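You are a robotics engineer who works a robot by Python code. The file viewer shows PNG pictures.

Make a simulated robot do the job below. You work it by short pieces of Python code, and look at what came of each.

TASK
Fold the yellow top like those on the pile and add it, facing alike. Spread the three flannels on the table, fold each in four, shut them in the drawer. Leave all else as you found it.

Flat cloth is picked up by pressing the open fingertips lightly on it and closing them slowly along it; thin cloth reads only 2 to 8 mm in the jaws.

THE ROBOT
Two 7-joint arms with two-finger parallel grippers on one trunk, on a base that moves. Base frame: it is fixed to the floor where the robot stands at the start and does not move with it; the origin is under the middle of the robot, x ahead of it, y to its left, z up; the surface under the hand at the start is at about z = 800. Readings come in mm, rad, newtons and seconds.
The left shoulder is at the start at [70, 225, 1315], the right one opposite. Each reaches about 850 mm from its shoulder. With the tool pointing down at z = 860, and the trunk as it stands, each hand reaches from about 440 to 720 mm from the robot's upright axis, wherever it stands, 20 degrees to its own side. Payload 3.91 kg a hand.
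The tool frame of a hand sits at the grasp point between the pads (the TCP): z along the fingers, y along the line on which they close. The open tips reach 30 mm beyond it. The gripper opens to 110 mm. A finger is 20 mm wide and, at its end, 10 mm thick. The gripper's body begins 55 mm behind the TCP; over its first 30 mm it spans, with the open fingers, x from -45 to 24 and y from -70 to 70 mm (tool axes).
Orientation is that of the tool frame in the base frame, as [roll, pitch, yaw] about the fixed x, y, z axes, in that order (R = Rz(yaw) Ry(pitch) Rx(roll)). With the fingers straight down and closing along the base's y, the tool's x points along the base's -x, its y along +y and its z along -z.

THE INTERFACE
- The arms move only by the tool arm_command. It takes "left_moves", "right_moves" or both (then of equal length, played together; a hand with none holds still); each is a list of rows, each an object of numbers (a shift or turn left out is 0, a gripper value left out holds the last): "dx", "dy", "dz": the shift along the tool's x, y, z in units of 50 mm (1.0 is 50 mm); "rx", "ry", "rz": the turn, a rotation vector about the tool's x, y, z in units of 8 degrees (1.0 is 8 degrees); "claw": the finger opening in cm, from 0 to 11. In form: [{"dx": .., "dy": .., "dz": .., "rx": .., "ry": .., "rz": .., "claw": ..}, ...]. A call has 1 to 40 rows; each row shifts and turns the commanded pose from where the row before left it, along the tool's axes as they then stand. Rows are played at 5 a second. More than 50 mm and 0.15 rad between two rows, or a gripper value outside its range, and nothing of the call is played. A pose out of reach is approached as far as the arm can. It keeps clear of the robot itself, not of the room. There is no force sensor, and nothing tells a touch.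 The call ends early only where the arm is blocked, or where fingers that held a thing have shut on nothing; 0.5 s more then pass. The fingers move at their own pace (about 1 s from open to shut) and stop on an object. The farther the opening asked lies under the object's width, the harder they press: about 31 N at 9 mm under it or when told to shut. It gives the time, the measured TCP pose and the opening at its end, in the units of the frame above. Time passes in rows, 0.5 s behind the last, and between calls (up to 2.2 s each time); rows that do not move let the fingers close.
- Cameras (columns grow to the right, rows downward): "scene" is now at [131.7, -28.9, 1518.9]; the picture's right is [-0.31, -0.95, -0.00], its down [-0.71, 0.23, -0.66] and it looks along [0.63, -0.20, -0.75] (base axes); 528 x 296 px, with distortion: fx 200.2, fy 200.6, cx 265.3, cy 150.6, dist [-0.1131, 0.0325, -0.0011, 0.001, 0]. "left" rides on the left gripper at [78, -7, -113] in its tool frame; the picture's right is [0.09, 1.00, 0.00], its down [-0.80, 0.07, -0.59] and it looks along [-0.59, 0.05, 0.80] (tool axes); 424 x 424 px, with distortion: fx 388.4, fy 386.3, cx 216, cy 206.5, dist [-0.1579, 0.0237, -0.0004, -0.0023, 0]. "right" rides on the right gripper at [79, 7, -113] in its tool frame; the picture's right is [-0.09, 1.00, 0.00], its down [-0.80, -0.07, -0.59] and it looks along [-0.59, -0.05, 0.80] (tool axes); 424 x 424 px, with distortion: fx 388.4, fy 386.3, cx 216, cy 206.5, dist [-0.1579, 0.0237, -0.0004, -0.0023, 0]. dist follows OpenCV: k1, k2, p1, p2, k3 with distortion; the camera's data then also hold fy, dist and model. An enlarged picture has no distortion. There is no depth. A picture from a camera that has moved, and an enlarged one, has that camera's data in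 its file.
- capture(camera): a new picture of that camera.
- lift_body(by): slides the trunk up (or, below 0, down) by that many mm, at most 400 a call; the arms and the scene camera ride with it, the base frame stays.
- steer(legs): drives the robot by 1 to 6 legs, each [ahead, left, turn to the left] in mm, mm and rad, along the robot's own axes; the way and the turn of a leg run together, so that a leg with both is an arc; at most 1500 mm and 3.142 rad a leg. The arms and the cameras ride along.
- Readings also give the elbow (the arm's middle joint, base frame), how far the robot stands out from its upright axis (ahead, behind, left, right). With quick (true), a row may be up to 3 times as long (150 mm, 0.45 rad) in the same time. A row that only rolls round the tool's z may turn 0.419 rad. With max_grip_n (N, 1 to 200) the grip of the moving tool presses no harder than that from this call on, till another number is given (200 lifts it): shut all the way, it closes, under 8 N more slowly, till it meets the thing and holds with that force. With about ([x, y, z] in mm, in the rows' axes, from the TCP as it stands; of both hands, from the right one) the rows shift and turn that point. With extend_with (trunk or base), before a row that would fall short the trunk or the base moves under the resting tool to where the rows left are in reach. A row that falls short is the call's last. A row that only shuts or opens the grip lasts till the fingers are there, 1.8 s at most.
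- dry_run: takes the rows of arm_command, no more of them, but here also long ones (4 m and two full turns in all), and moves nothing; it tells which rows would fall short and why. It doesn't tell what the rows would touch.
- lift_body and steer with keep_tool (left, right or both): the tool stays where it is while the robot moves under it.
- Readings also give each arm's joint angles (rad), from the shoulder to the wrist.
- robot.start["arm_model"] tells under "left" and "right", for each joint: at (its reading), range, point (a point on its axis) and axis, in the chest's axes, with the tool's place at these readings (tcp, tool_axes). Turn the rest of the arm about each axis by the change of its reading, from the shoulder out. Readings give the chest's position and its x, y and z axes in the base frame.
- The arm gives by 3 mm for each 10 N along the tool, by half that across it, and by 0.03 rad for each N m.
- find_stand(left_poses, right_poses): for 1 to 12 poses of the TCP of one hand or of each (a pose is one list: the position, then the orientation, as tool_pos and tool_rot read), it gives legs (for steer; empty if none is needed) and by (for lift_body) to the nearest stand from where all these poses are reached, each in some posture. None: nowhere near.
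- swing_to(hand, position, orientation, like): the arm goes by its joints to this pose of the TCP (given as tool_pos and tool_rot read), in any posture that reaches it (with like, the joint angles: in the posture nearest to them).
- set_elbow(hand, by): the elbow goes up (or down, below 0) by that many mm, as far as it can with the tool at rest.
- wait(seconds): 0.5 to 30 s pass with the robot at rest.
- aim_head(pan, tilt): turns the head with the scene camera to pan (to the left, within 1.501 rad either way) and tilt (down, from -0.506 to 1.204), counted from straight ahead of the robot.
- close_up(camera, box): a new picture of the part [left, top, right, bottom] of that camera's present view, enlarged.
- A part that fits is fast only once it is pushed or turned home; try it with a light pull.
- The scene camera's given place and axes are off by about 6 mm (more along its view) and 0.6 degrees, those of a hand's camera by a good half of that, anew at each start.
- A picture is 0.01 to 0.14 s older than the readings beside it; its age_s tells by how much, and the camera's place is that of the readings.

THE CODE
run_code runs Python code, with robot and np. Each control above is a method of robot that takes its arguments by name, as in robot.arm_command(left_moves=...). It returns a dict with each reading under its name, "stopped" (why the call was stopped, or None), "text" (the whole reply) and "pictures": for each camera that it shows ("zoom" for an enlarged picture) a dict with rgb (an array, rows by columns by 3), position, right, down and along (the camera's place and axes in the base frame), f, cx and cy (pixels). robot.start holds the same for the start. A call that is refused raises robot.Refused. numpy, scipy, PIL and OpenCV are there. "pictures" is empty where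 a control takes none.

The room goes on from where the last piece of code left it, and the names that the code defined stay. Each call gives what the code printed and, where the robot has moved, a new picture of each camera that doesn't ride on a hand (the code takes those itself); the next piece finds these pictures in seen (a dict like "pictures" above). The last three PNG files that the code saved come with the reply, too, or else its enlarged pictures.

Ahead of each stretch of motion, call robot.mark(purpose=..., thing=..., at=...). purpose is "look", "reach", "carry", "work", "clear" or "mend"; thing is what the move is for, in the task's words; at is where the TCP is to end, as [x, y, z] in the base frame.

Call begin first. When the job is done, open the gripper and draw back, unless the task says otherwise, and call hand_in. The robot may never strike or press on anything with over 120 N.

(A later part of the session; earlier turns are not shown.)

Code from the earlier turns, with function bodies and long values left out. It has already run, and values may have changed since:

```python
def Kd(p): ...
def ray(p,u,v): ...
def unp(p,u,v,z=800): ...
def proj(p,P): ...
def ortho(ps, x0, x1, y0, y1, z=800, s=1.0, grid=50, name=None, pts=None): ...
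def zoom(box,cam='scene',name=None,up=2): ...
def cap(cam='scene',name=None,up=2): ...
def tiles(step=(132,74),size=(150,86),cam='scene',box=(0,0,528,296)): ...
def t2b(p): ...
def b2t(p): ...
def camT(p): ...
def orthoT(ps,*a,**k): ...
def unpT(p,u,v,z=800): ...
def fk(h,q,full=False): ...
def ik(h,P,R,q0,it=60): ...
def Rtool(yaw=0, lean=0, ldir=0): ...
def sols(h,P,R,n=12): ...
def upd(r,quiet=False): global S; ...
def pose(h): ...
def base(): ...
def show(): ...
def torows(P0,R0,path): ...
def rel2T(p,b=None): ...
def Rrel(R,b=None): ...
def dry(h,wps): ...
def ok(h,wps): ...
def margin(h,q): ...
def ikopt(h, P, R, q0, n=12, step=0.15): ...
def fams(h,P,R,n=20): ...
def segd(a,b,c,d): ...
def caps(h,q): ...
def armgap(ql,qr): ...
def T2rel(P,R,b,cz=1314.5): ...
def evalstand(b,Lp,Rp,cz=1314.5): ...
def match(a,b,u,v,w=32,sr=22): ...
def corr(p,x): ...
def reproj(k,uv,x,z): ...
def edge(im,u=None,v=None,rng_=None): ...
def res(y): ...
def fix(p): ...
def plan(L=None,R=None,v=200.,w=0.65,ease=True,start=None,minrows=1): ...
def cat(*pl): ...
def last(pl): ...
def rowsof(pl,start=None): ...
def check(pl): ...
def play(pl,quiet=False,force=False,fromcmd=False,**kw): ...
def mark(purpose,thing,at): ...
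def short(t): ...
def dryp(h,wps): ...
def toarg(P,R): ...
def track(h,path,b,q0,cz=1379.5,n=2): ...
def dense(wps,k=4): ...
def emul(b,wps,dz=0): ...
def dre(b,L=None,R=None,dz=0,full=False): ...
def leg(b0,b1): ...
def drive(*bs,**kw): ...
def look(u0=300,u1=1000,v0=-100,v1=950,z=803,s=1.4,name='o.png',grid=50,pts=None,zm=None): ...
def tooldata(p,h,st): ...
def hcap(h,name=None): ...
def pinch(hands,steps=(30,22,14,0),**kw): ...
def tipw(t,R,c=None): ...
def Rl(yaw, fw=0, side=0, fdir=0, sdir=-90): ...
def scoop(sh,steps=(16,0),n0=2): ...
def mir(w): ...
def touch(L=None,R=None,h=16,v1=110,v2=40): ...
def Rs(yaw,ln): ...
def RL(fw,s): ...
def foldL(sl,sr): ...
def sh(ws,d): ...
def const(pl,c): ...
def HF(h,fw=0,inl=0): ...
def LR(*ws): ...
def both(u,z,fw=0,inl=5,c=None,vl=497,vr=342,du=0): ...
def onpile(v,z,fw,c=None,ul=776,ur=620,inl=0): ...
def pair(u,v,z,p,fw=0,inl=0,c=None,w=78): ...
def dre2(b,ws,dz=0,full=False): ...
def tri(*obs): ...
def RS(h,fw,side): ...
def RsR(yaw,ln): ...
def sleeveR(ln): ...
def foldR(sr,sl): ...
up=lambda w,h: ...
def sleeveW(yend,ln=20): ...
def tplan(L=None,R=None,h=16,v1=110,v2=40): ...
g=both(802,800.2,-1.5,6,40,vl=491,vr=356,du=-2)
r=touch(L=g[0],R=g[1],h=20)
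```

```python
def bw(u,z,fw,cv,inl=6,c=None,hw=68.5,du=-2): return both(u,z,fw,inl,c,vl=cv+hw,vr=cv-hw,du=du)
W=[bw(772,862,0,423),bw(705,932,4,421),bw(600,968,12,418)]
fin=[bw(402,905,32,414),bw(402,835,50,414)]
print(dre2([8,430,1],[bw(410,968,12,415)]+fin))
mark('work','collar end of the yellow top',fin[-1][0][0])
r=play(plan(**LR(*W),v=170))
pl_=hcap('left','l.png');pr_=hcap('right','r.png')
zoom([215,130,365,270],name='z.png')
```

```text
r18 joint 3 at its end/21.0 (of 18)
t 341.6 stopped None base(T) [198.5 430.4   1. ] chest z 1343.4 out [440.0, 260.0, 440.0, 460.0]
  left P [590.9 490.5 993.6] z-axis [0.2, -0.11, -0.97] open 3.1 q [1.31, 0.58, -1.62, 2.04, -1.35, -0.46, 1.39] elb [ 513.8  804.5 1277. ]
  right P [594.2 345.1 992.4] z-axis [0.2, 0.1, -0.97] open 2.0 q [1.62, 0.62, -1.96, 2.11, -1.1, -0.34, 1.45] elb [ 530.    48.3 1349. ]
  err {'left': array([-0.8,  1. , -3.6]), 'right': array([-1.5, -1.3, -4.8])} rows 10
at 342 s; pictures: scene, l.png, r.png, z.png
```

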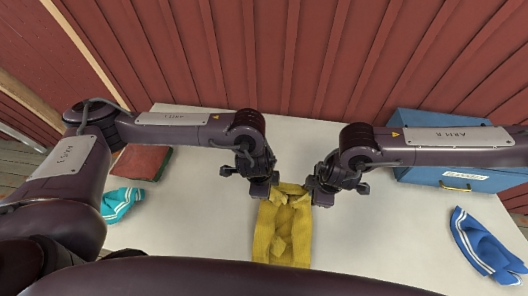

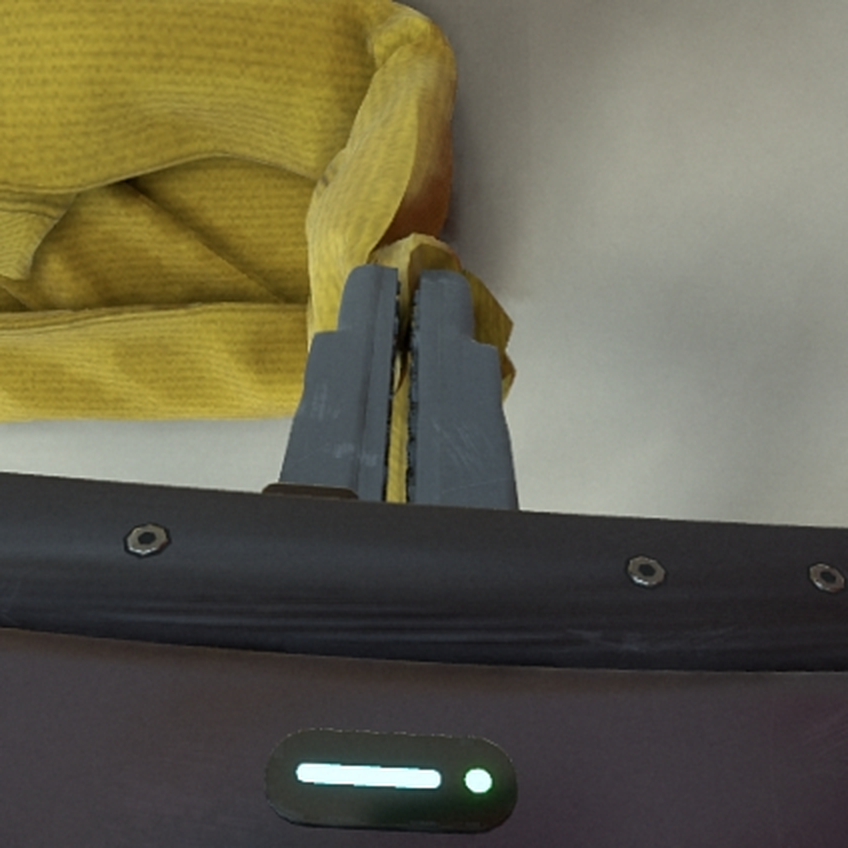

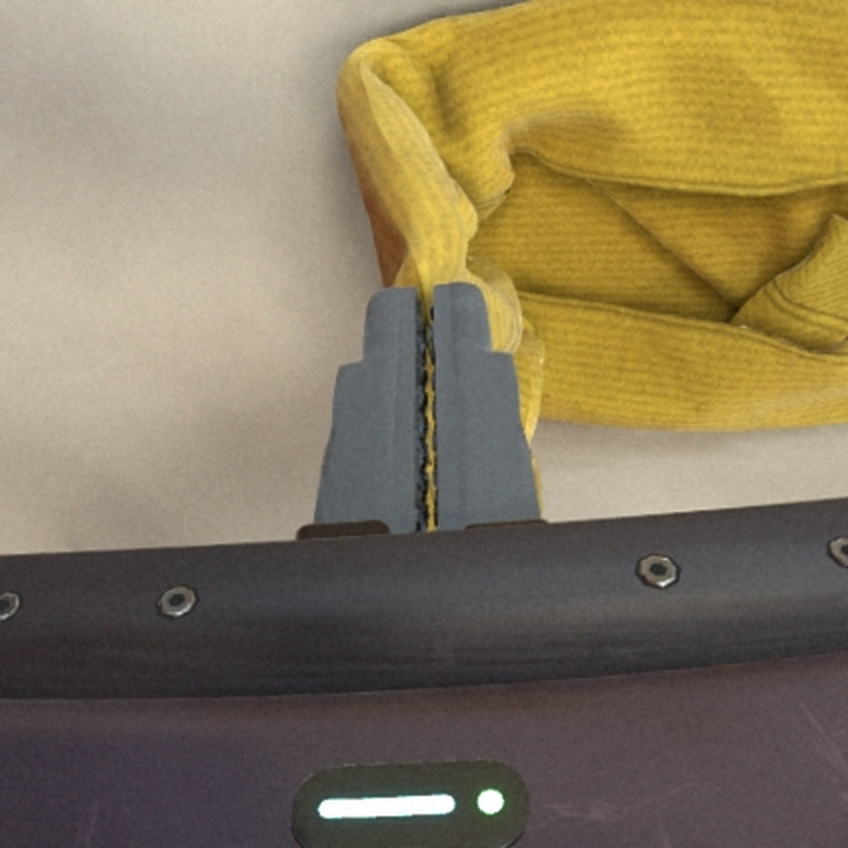

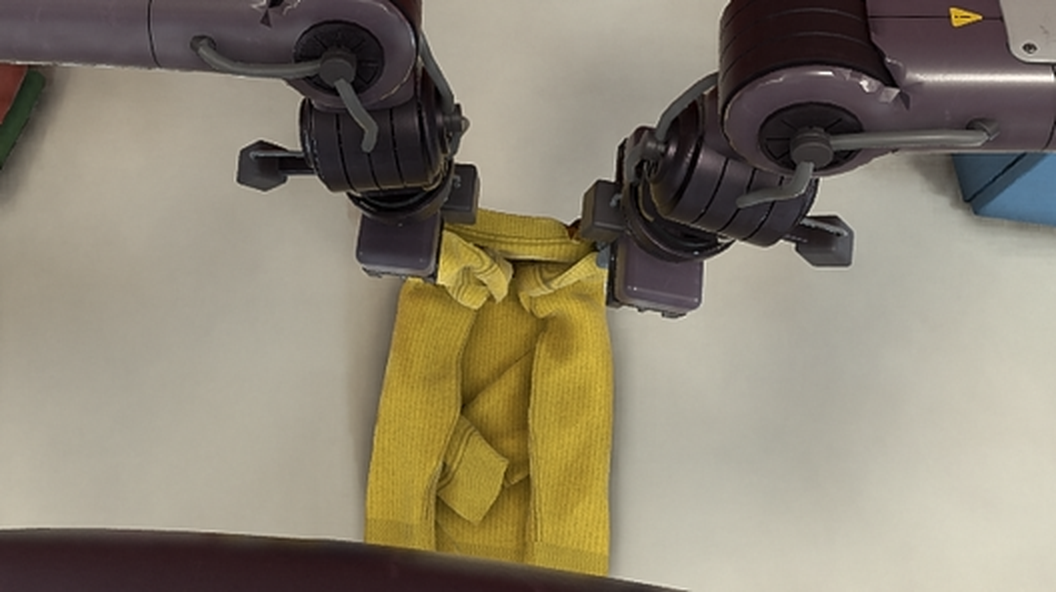

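```python
for ub in(8,-20,-50):
  for dz in(0,35):
    for fw,inl in[(50,6),(45,0),(50,12)]:
        ws=[bw(402,905,32,414,inl),bw(402,835,fw,414,inl),bw(360,822,fw,414,inl)]
        print(ub,dz,fw,inl,dre2([ub,430,1],ws,dz=dz))
```

```text
8 0 50 6 ok (of 6)
8 0 45 0 ok (of 6)
8 0 50 12 ok (of 6)
8 35 50 6 ok (of 6)
8 35 45 0 ok (of 6)
8 35 50 12 ok (of 6)
-20 0 50 6 ok (of 6)
-20 0 45 0 ok (of 6)
-20 0 50 12 ok (of 6)
-20 35 50 6 ok (of 6)
-20 35 45 0 ok (of 6)
-20 35 50 12 ok (of 6)
-50 0 50 6 ok (of 6)
-50 0 45 0 ok (of 6)
-50 0 50 12 ok (of 6)
-50 35 50 6 ok (of 6)
-50 35 45 0 ok (of 6)
-50 35 50 12 ok (of 6)
at 342 s; pictures: scene
```

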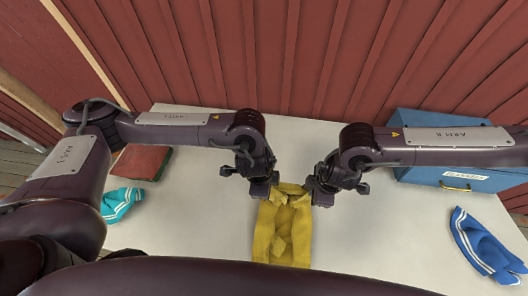

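```python
ws=[bw(404,905,32,414),bw(402,838,50,414),bw(355,822,50,414)]
for ub in (40,25,15): print(ub,dre2([ub,428,0.5],ws))
ub=25 if 'ok' in dre2([25,428,0.5],ws) else 8
r=drive([ub,428,0.5])
r=play(plan(**LR(*ws[:2]),v=130))
pl_=hcap('left','l.png');pr_=hcap('right','r.png')
_=look(300,700,260,580,815,2.6,zm=90)
```

```text
40 ok (of 6)
25 ok (of 6)
15 r5 joint 3 at its end/9.0 (of 6)
t 343.8 stopped None base(T) [ 20.9 424.6   0.5] chest z 1343.5 out [440.0, 260.0, 440.0, 460.0]
  left P [413.5 485.1 993.5] z-axis [0.2, -0.11, -0.97] open 3.1 q [1.31, 0.59, -1.62, 2.04, -1.35, -0.46, 1.39] elb [ 338.8  799.7 1277. ]
  right P [414.7 338.7 992.4] z-axis [0.21, 0.1, -0.97] open 2.0 q [1.62, 0.62, -1.97, 2.11, -1.1, -0.35, 1.45] elb [ 348.1   41.9 1349. ]
  took 2.2 [[-173.5, -0.11, -0.01]]
t 346.5 stopped None base(T) [ 21.  424.6   0.5] chest z 1343.5 out [430.0, 260.0, 330.0, 300.0]
  left P [377.8 484.5 857. ] z-axis [0.77, -0.07, -0.64] open 3.1 q [1.3, 0.16, -2.55, 1.9, -0.29, -1.41, 1.33] elb [ 370.6  687.9 1247. ]
  right P [381.3 343.5 857.6] z-axis [0.77, 0.06, -0.64] open 2.0 q [1.32, 0.06, -2.55, 1.88, -0.84, -1.38, 1.93] elb [ 379.1  194.2 1254. ]
  err {'left': array([ 0.8, -0. , -0.2]), 'right': array([0.3, 0.1, 0.4])} rows 8
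at 347 s; pictures: scene, l.png, r.png, o.png
```

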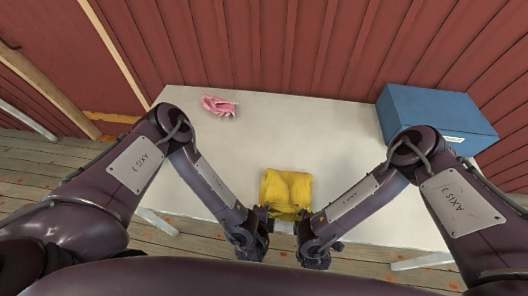

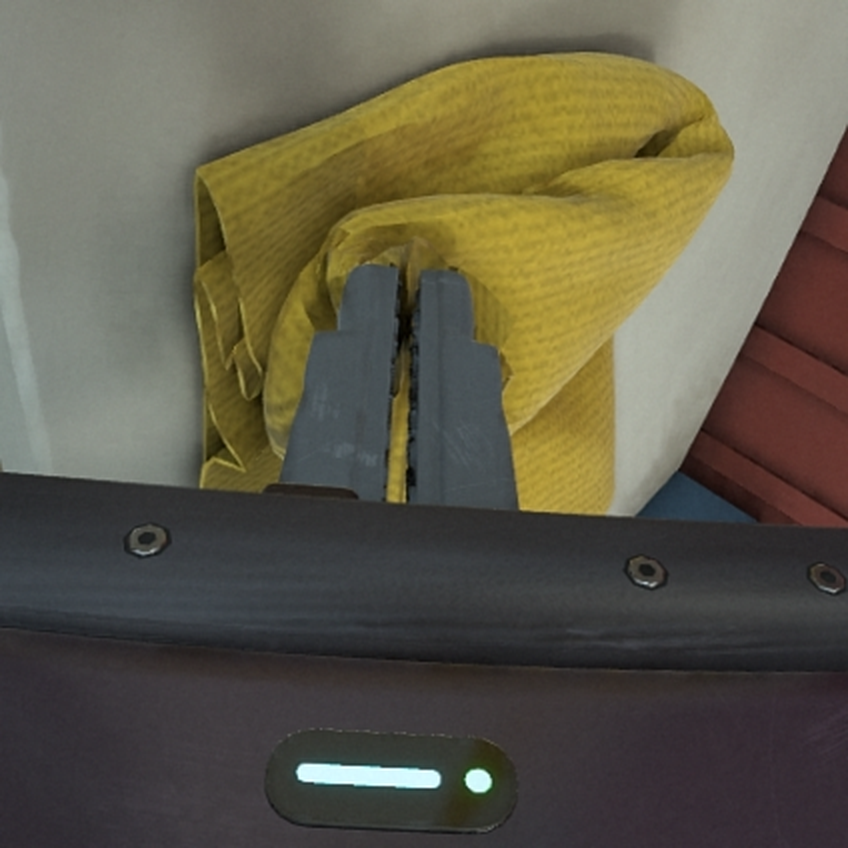

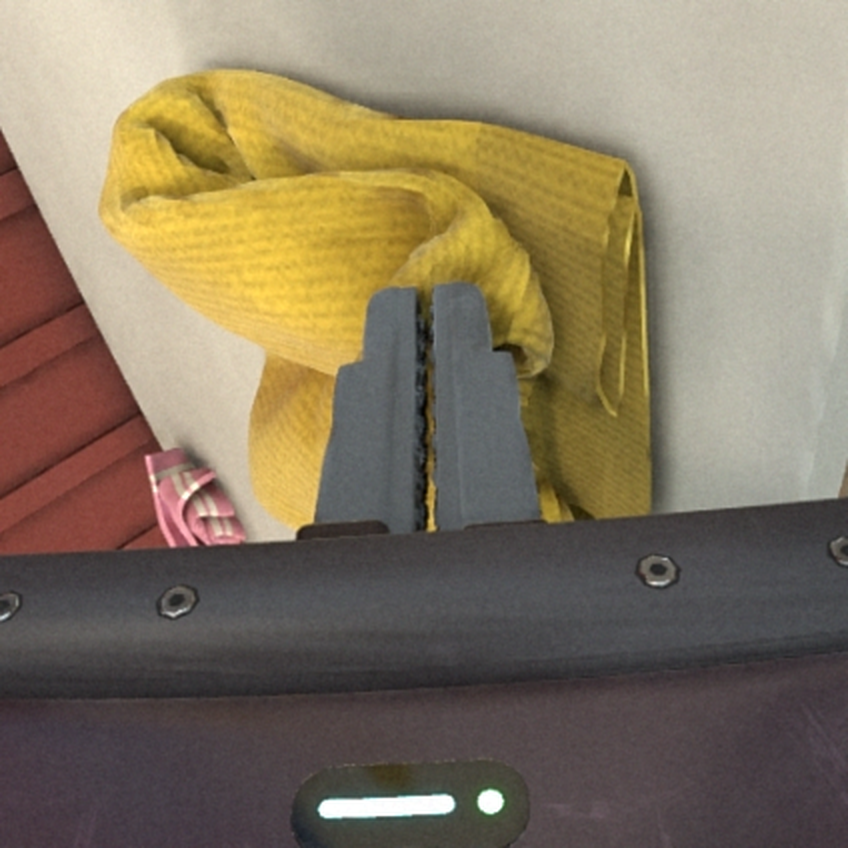

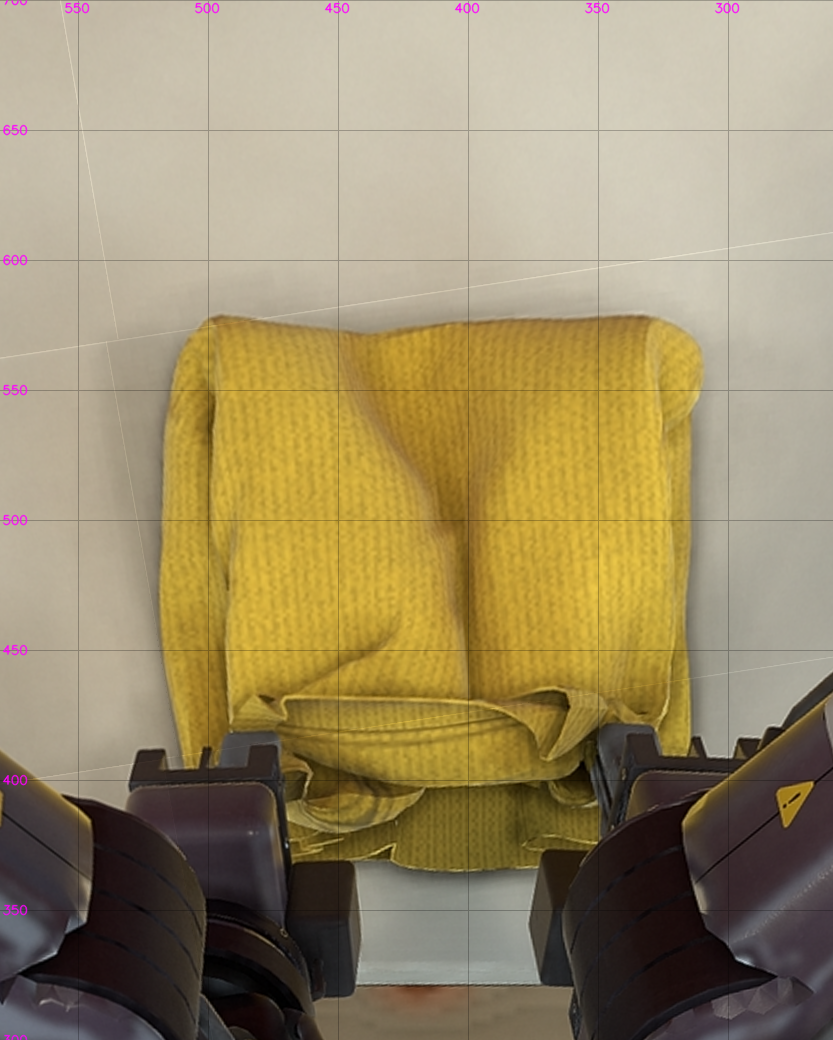

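```python
z=zoom([255,190,320,230],name='z.png',up=2)
pl_=hcap('left');pr_=hcap('right')
# height of the fold end from the hand cameras and the head camera
ps=cap('scene')
for zz in(820,830,840,850):
    print(zz,unpT(pl_,733/2,152/2,zz),unpT(pr_,100/2,210/2,zz))
```

```text
820 [654.3 462.5 820. ] [750.1 411.7 820. ]
830 [617.5 473.3 830. ] [701.4 395.2 830. ]
840 [580.7 484.1 840. ] [652.7 378.8 840. ]
850 [543.9 494.8 850. ] [604.1 362.3 850. ]
at 347 s; pictures: z.png
```

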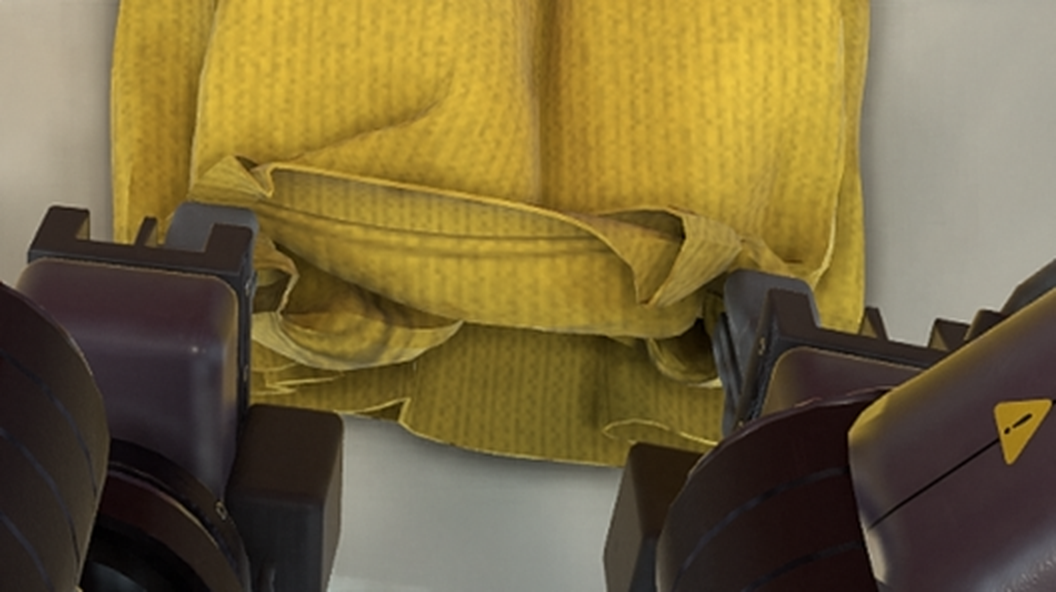

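```python
a=plan(**LR(bw(400,826,50,414)),v=80,ease=False)
b=const(plan(**LR(bw(399,826,50,414)),minrows=2,ease=False,start=last(a)),20)
c=const(plan(**LR(bw(362,820,48,414),bw(350,840,42,414),bw(352,885,30,414)),v=110,start=last(b)),20)
mark('clear','collar end of the yellow top',last(c)['left'][0])
r=play(cat(a,b,c))
pl_=hcap('left','l.png');pr_=hcap('right','r.png')
z=zoom([250,165,330,230],name='z.png',up=2)
```

```text
NOT PLAYED: right hand would fall short: row 1 (row 1: joint 3 at its end (1 is at the shoulder); short by 13.0 mm and 0.017 rad; another posture of the arm reaches the last pose; with extend_with the robot looks for a place from which the rows are in reach)
at 347 s; pictures: scene, l.png, r.png, z.png
```

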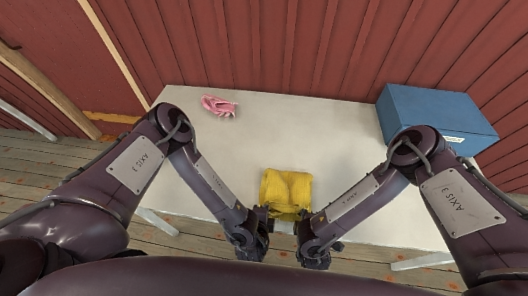

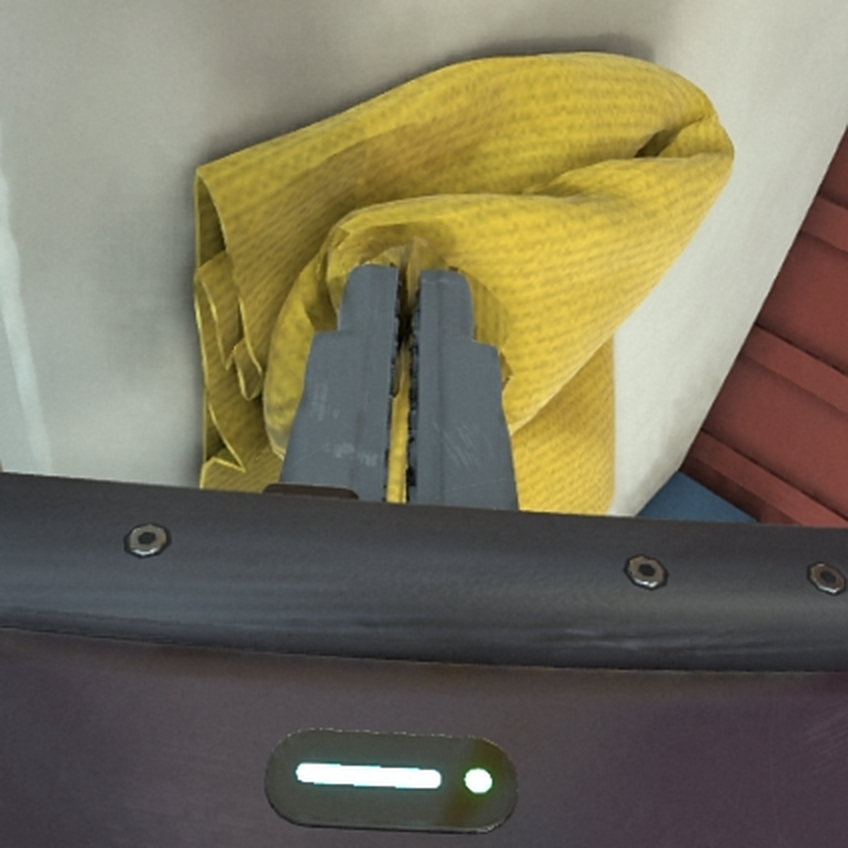

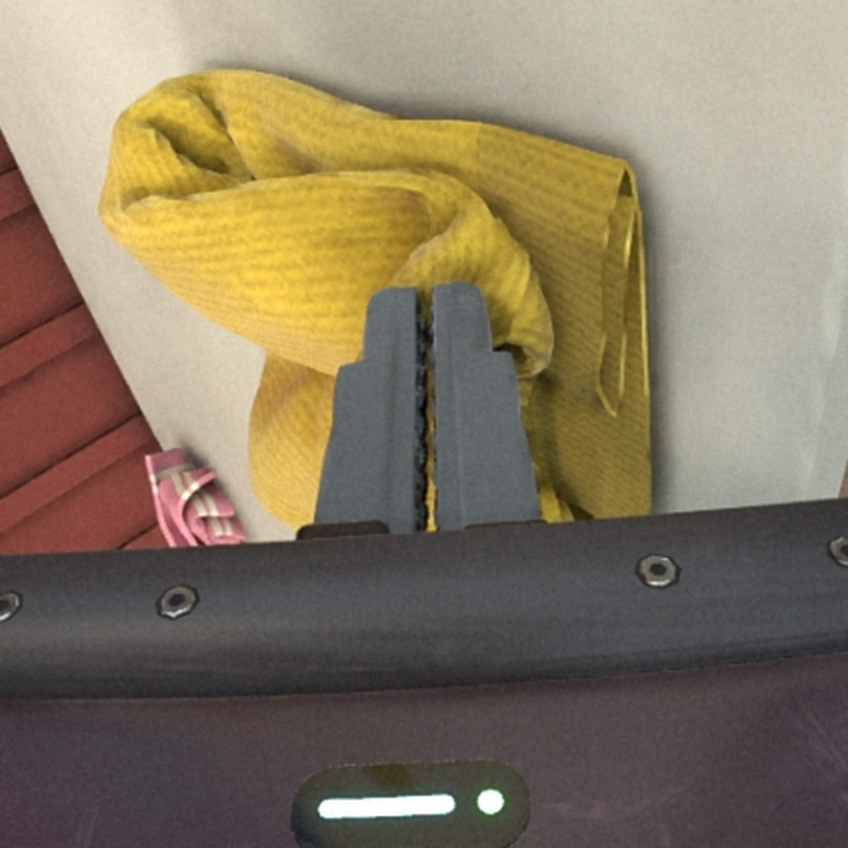

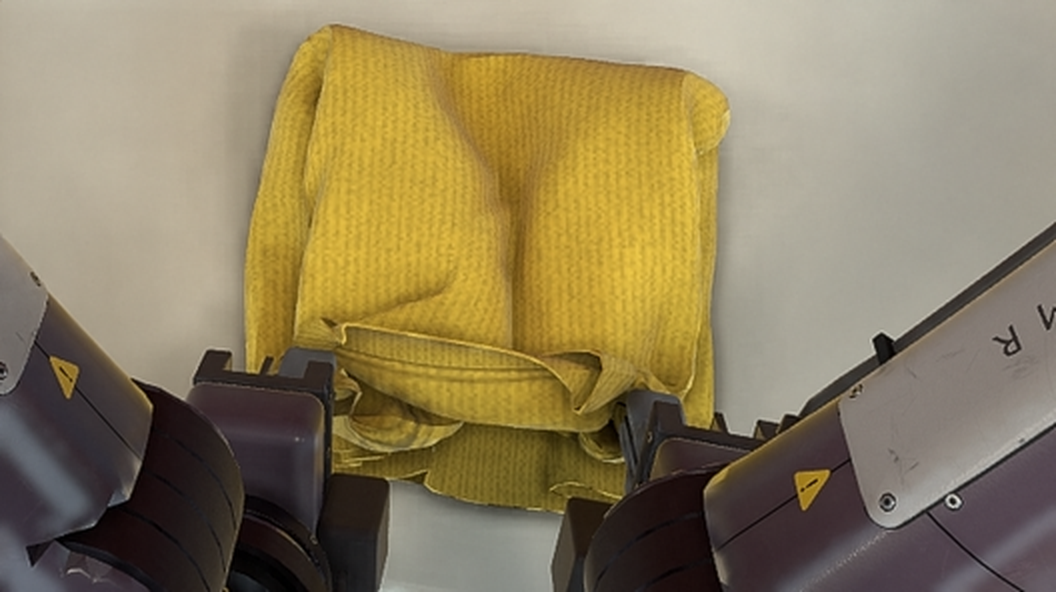

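```python
def rel(fw,inl,hw=68.5):
    a=plan(**LR(bw(400,827,fw,414,inl,hw=hw)),v=80,ease=False)
    b=const(plan(**LR(bw(399,827,fw,414,inl,hw=hw)),minrows=2,ease=False,start=last(a)),20)
    c=const(plan(**LR(bw(362,821,fw-4,414,inl,hw=hw),bw(350,840,fw-10,414,inl,hw=hw),bw(352,885,fw-18,414,inl,hw=hw)),v=110,start=last(b)),20)
    return cat(a,b,c)
for fw,inl,hw in[(50,12,68.5),(46,6,68.5),(46,12,70),(42,10,70),(50,18,70),(50,6,72)]:
    print(fw,inl,hw,check(rel(fw,inl,hw))[:150])
```

```text
50 12 68.5 left hand would fall short: row 1 (row 1: joint 3 at its end (1 is at the shoulder); short by 9.0 mm and 0.07 rad; another posture of the arm reaches 
46 6 68.5 right hand would fall short: row 1 (row 1: joint 3 at its end (1 is at the shoulder); short by 11.0 mm and 0.07 rad; another posture of the arm reache
46 12 70 left hand would fall short: row 1 (row 1: joint 3 at its end (1 is at the shoulder); short by 8.0 mm and 0.087 rad; another posture of the arm reaches
42 10 70 right hand would fall short: row 1, 2 (row 1: joint 3 at its end (1 is at the shoulder); short by 5.0 mm and 0.087 rad; another posture of the arm rea
50 18 70 left hand would fall short: row 1, 2 (row 1: joint 3 at its end (1 is at the shoulder); short by 5.0 mm and 0.07 rad; another posture of the arm reach
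50 6 72 right hand would fall short: row 1 (row 1: joint 3 at its end (1 is at the shoulder); short by 13.0 mm and 0.0 rad; another posture of the arm reaches
at 347 s; pictures: scene
```

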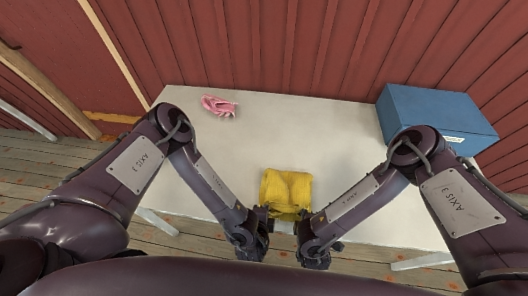

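```python
def rel(fw,inl,hw=68.5,z0=827,n=3,dz=0):
    f=lambda u,z,fw_: bw(u,z+dz,fw_,414,inl,hw=hw)
    a=plan(**LR(f(400,z0,fw)),minrows=n,ease=False)
    b=const(plan(**LR(f(399,z0,fw)),minrows=2,ease=False,start=last(a)),20)
    c=const(plan(**LR(f(362,821,fw-4),f(350,840,fw-10),f(352,885,fw-18)),v=110,start=last(b)),20)
    return cat(a,b,c)
print(check(rel(50,6))[:200]);print(check(rel(46,6))[:200]);print(check(rel(50,6,dz=11,n=1))[:200])
```

```text
right hand would fall short: row 1, 3 (row 1: joint 3 at its end (1 is at the shoulder); short by 4.0 mm and 0.0 rad; another posture of the arm reaches the last pose; with extend_with the robot looks
right hand would fall short: row 1 (row 1: joint 3 at its end (1 is at the shoulder); short by 4.0 mm and 0.017 rad; another posture of the arm reaches the last pose; with extend_with the robot looks 
every row is in reach
at 347 s; pictures: scene
```

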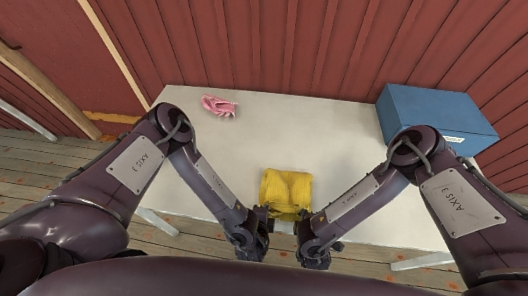

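```python
b=const(plan(**LR(bw(401,838,50,414)),minrows=2,ease=False),20)
c=const(plan(**LR(bw(385,829,48,414),bw(362,821,46,414),bw(350,840,40,414),bw(352,885,32,414)),v=110,start=last(b)),20)
print(check(cat(b,c))[:200])
mark('clear','collar end of the yellow top',last(c)['left'][0])
r=play(cat(b,c))
pl_=hcap('left','l.png');pr_=hcap('right','r.png')
z=zoom([250,165,330,230],name='z.png',up=2)
```

```text
right hand would fall short: row 3 (row 3: joint 3 at its end (1 is at the shoulder); short by 12.0 mm and 0.017 rad; another posture of the arm reaches the last pose; with extend_with the robot looks
NOT PLAYED: right hand would fall short: row 3 (row 3: joint 3 at its end (1 is at the shoulder); short by 12.0 mm and 0.017 rad; another posture of the arm reaches the last pose; with extend_with the robot looks for a place from which the rows are in reach)
at 347 s; pictures: scene, l.png, r.png, z.png
```

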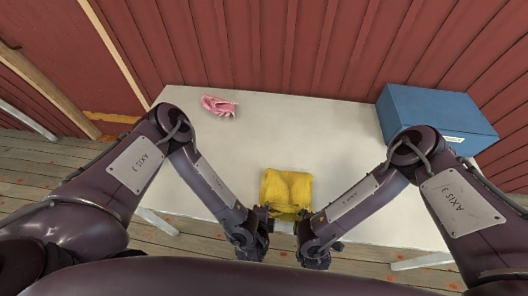

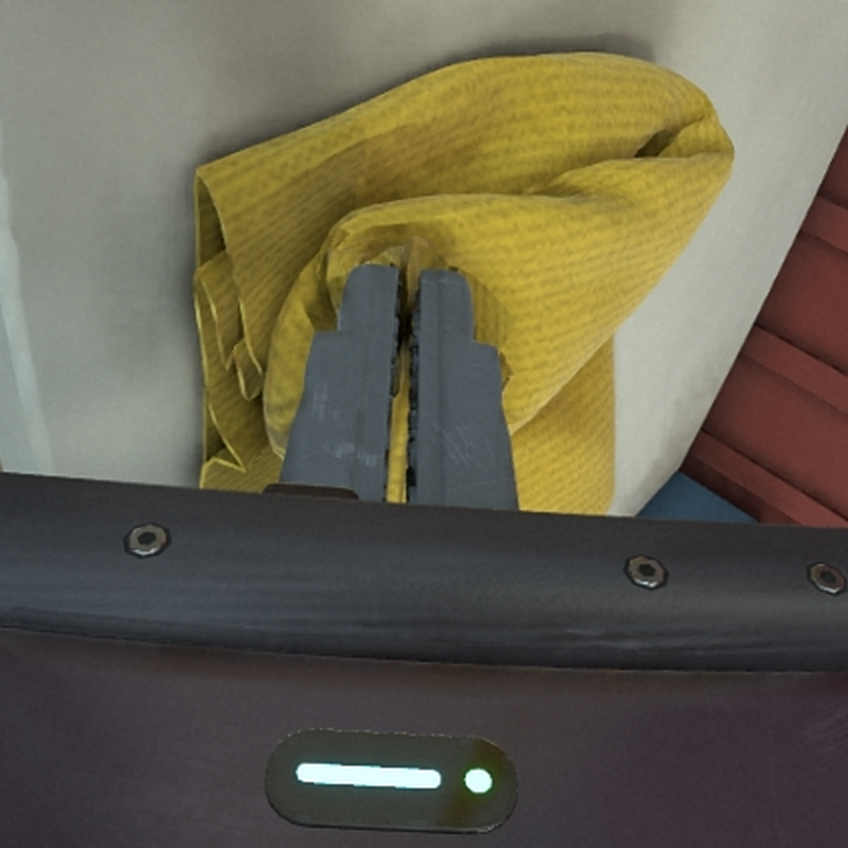

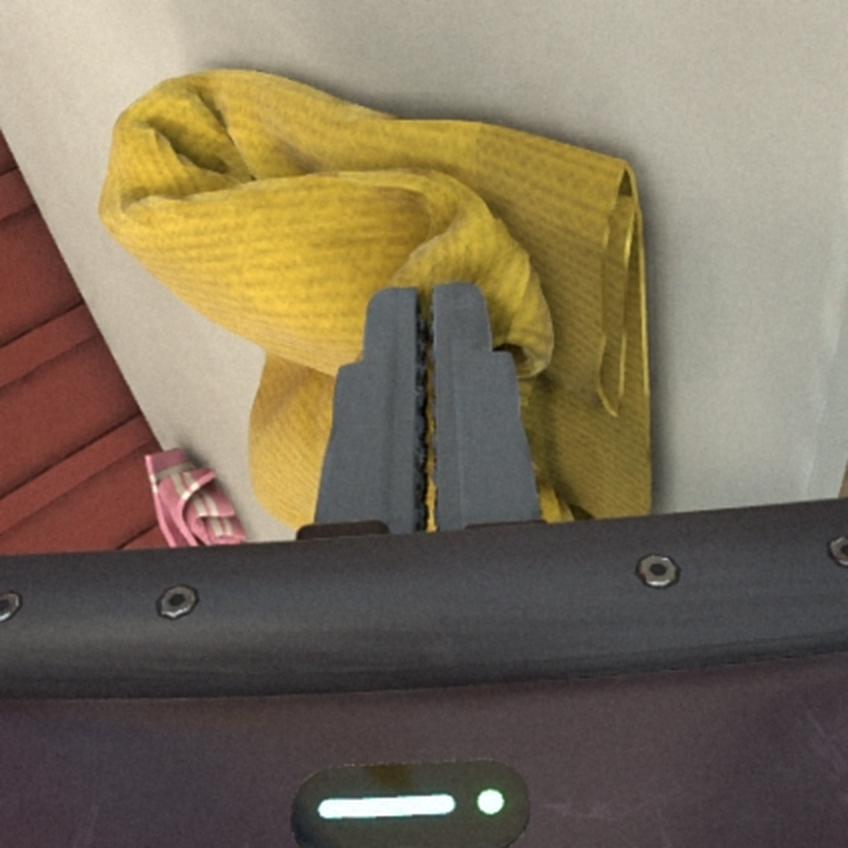

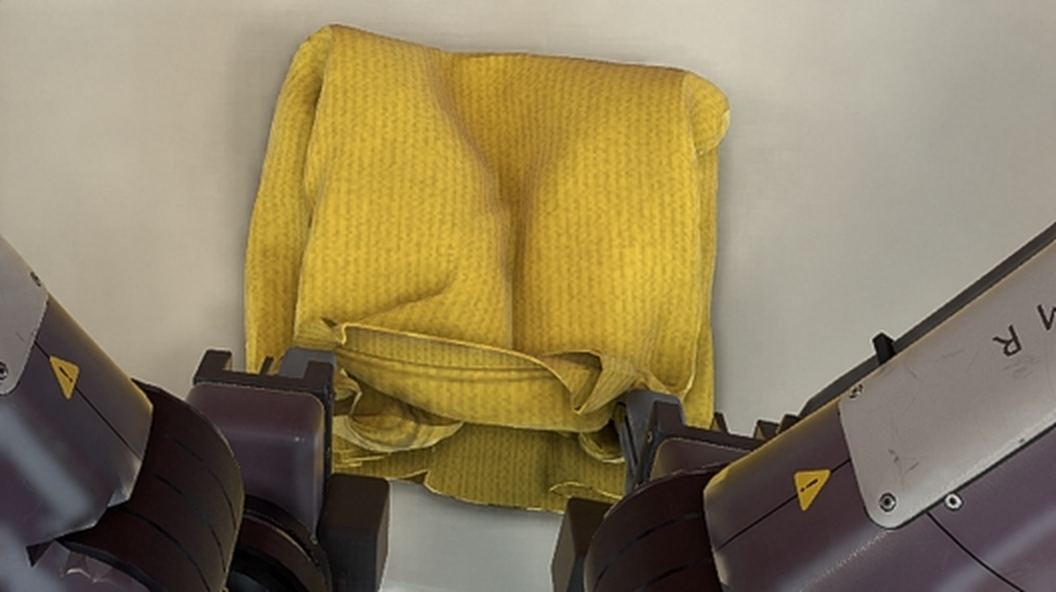

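```python
mark('work','collar end of the yellow top',bw(400,827,50,414)[0][0])
upd(robot.lift_body(by=-11),True)
b=const(plan(**LR(bw(400,827,50,414)),minrows=2,ease=False),20)
c=const(plan(**LR(bw(362,821,46,414),bw(350,840,40,414),bw(352,885,32,414)),v=110,start=last(b)),20)
mark('clear','collar end of the yellow top',last(c)['left'][0])
r=play(cat(b,c))
pl_=hcap('left','l.png');pr_=hcap('right','r.png')
z=zoom([250,165,330,230],name='z.png',up=2)
```

```text
t 349.9 stopped None base(T) [ 21.  424.5   0.5] chest z 1331.9 out [440.0, 260.0, 470.0, 370.0]
  left P [335.  486.1 910.4] z-axis [0.53, -0.09, -0.85] open 19.9 q [0.92, 0.68, -1.8, 2.2, -0.78, -1.3, 1.01] elb [ 279.   824.4 1180. ]
  right P [338.2 343.1 910.4] z-axis [0.53, 0.09, -0.84] open 19.9 q [1.5, 0.28, -2.34, 2.21, -1.0, -1.07, 1.88] elb [ 383.2  133.6 1297. ]
  err {'left': array([0.9, 1. , 0.1]), 'right': array([0.1, 0.2, 0.1])} rows 9
at 350 s; pictures: scene, l.png, r.png, z.png
```

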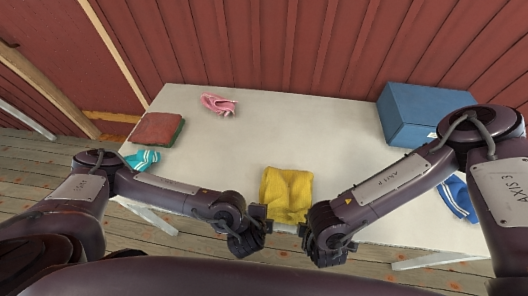

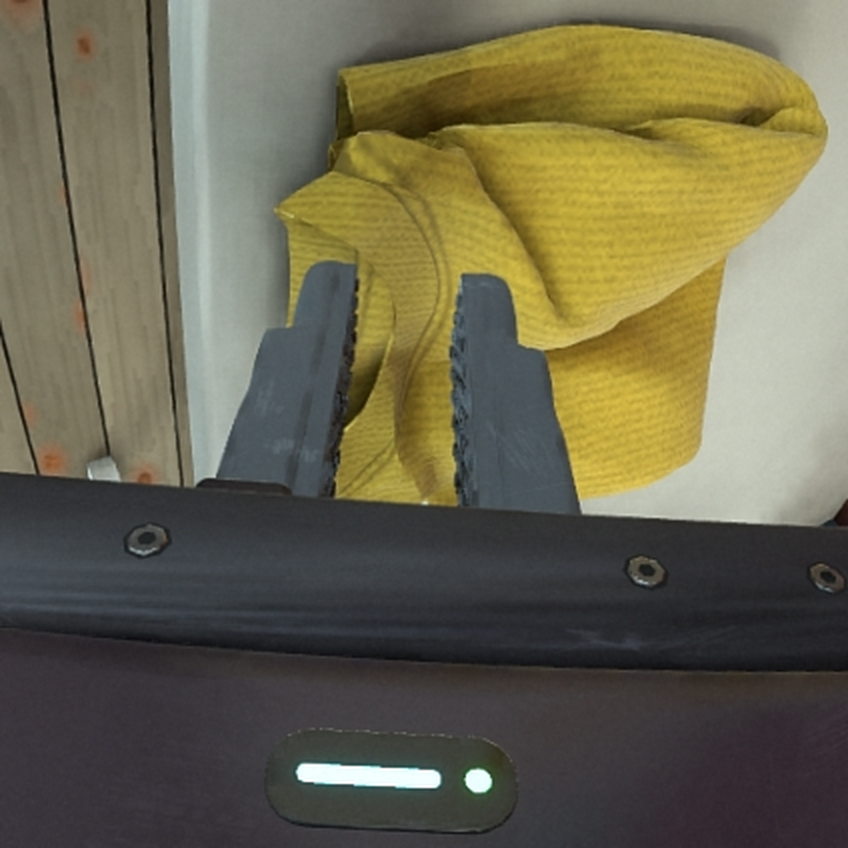

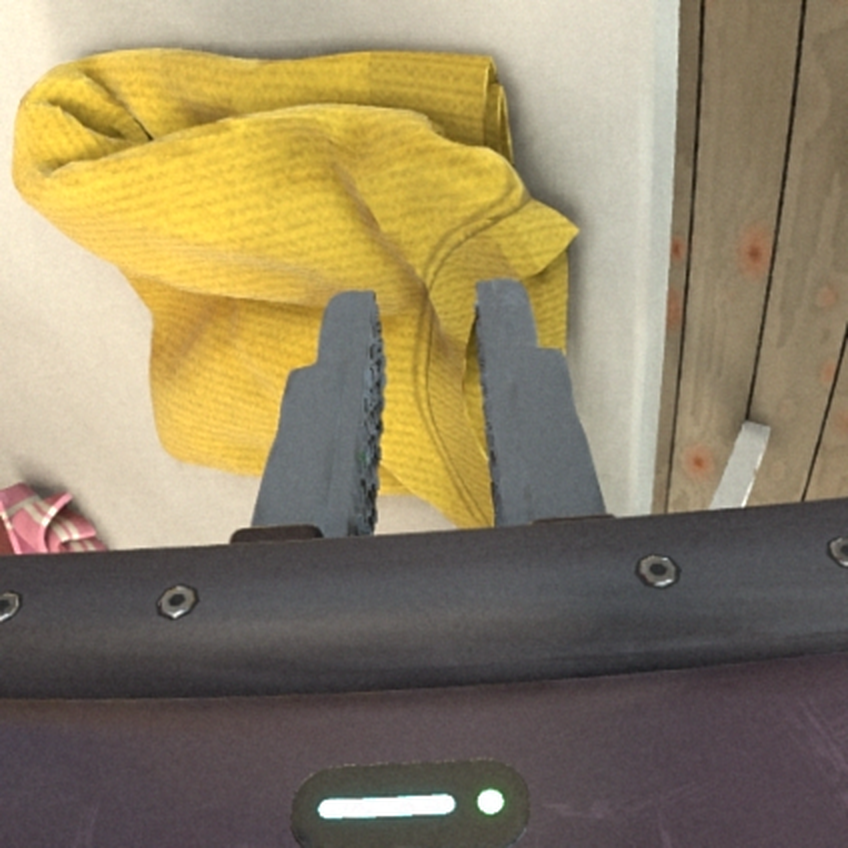

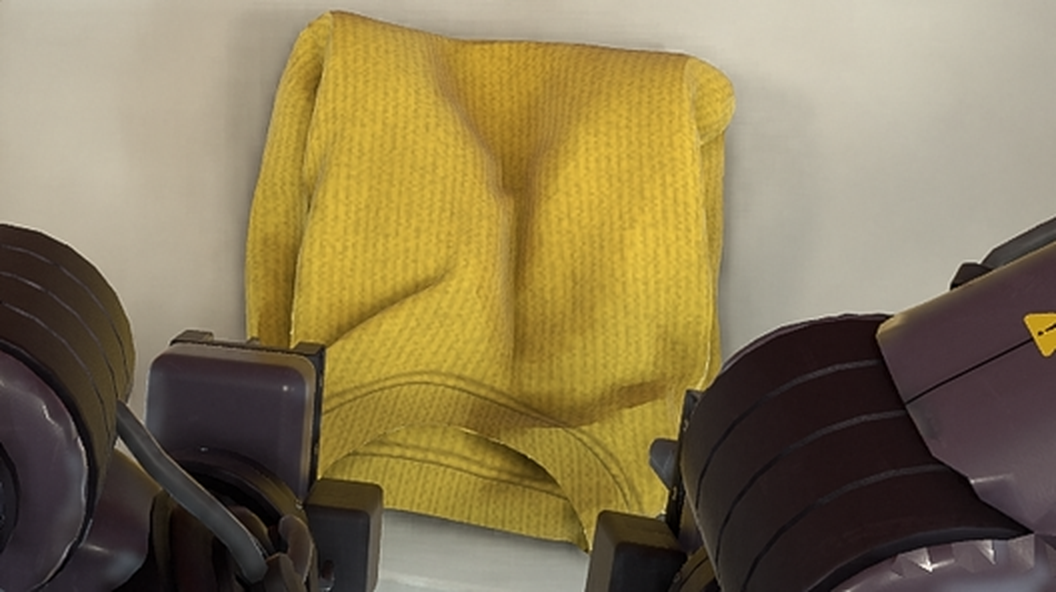

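```python
pl_=hcap('left');pr_=hcap('right')
orthoT(pl_,320,480,400,560,z=812,s=5,name='l.png',grid=20)
orthoT(pr_,320,480,280,440,z=812,s=5,name='r.png',grid=20)
for n,p,px in[('L collar tip',pl_,(275,210)),('L hem corner',pl_,(339,72)),('L shoulder',pl_,(360,132)),('R collar tip',pr_,(578,231)),('R hem corner',pr_,(492,56)),('R shoulder',pr_,(490,150))]:
    print(n,[unpT(p,px[0]/2,px[1]/2,z).round(0).tolist() for z in(803,815,830)])
_=look(300,640,280,560,820,3,zm=90)
```

```text
L collar tip [[355.0, 463.0, 803.0], [350.0, 470.0, 815.0], [344.0, 479.0, 830.0]]
L hem corner [[373.0, 503.0, 803.0], [367.0, 508.0, 815.0], [359.0, 513.0, 830.0]]
L shoulder [[381.0, 485.0, 803.0], [375.0, 491.0, 815.0], [366.0, 497.0, 830.0]]
R collar tip [[355.0, 368.0, 803.0], [350.0, 360.0, 815.0], [343.0, 351.0, 830.0]]
R hem corner [[379.0, 316.0, 803.0], [372.0, 312.0, 815.0], [364.0, 307.0, 830.0]]
R shoulder [[383.0, 345.0, 803.0], [376.0, 339.0, 815.0], [367.0, 332.0, 830.0]]
at 350 s; pictures: l.png, r.png, o.png
```

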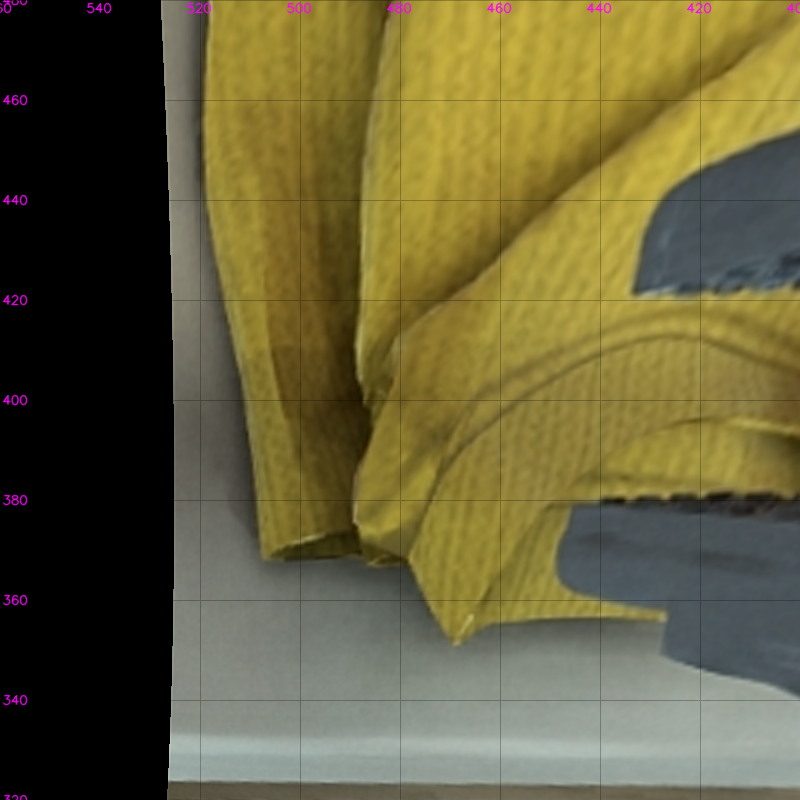

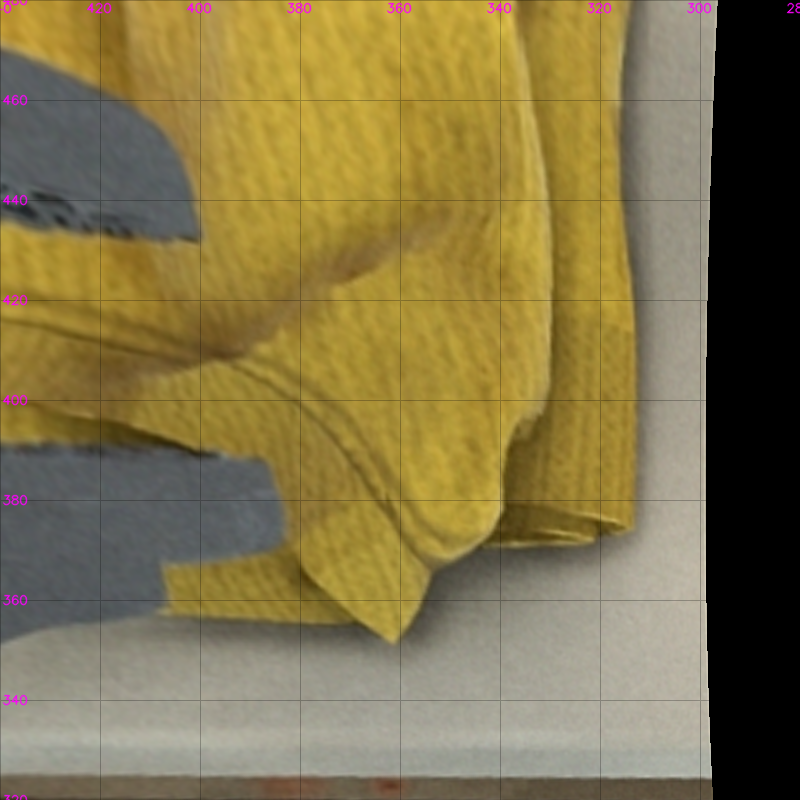

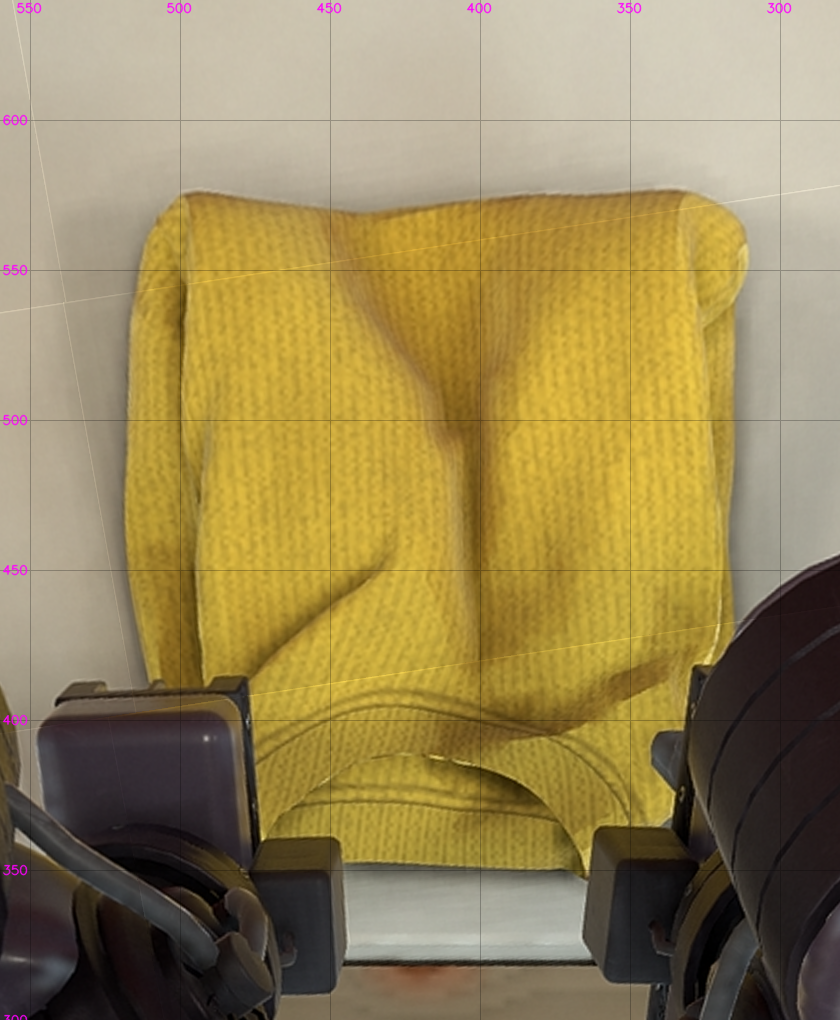

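```python
gl=tipw([389,484,799.5],HF('left',5.5,0),52);gr=tipw([391.5,344,799.5],HF('right',5.5,0),52)
a=plan(L=[up(gl,42),up(gl,18)],R=[up(gr,42),up(gr,18)],v=110,ease=False,minrows=5)
b=plan(L=[gl],R=[gr],v=45,ease=False,start=last(a))
print(check(cat(a,b))[:300])
mark('reach','open end of the folded yellow top',gl[0])
r=play(cat(a,b))
pl_=hcap('left','l.png');pr_=hcap('right','r.png')
```

```text
every row is in reach
t 352.3 stopped None base(T) [ 21.  424.6   0.5] chest z 1332.8 out [450.0, 260.0, 410.0, 390.0]
  left P [386.1 482.5 835.8] z-axis [0.11, -0.0, -0.99] open 51.9 q [0.85, 0.46, -1.51, 1.66, -1.25, -0.75, 1.04] elb [ 297.1  765.9 1151. ]
  right P [390.8 344.7 834.8] z-axis [0.11, 0.0, -0.99] open 43.3 q [1.39, 0.35, -2.2, 1.76, -0.88, -0.39, 1.36] elb [ 372.7  111.9 1270. ]
  err {'left': array([-0.1, -1.5,  6.4]), 'right': array([2.2, 0.7, 5.4])} rows 7
at 353 s; pictures: scene, l.png, r.png
```

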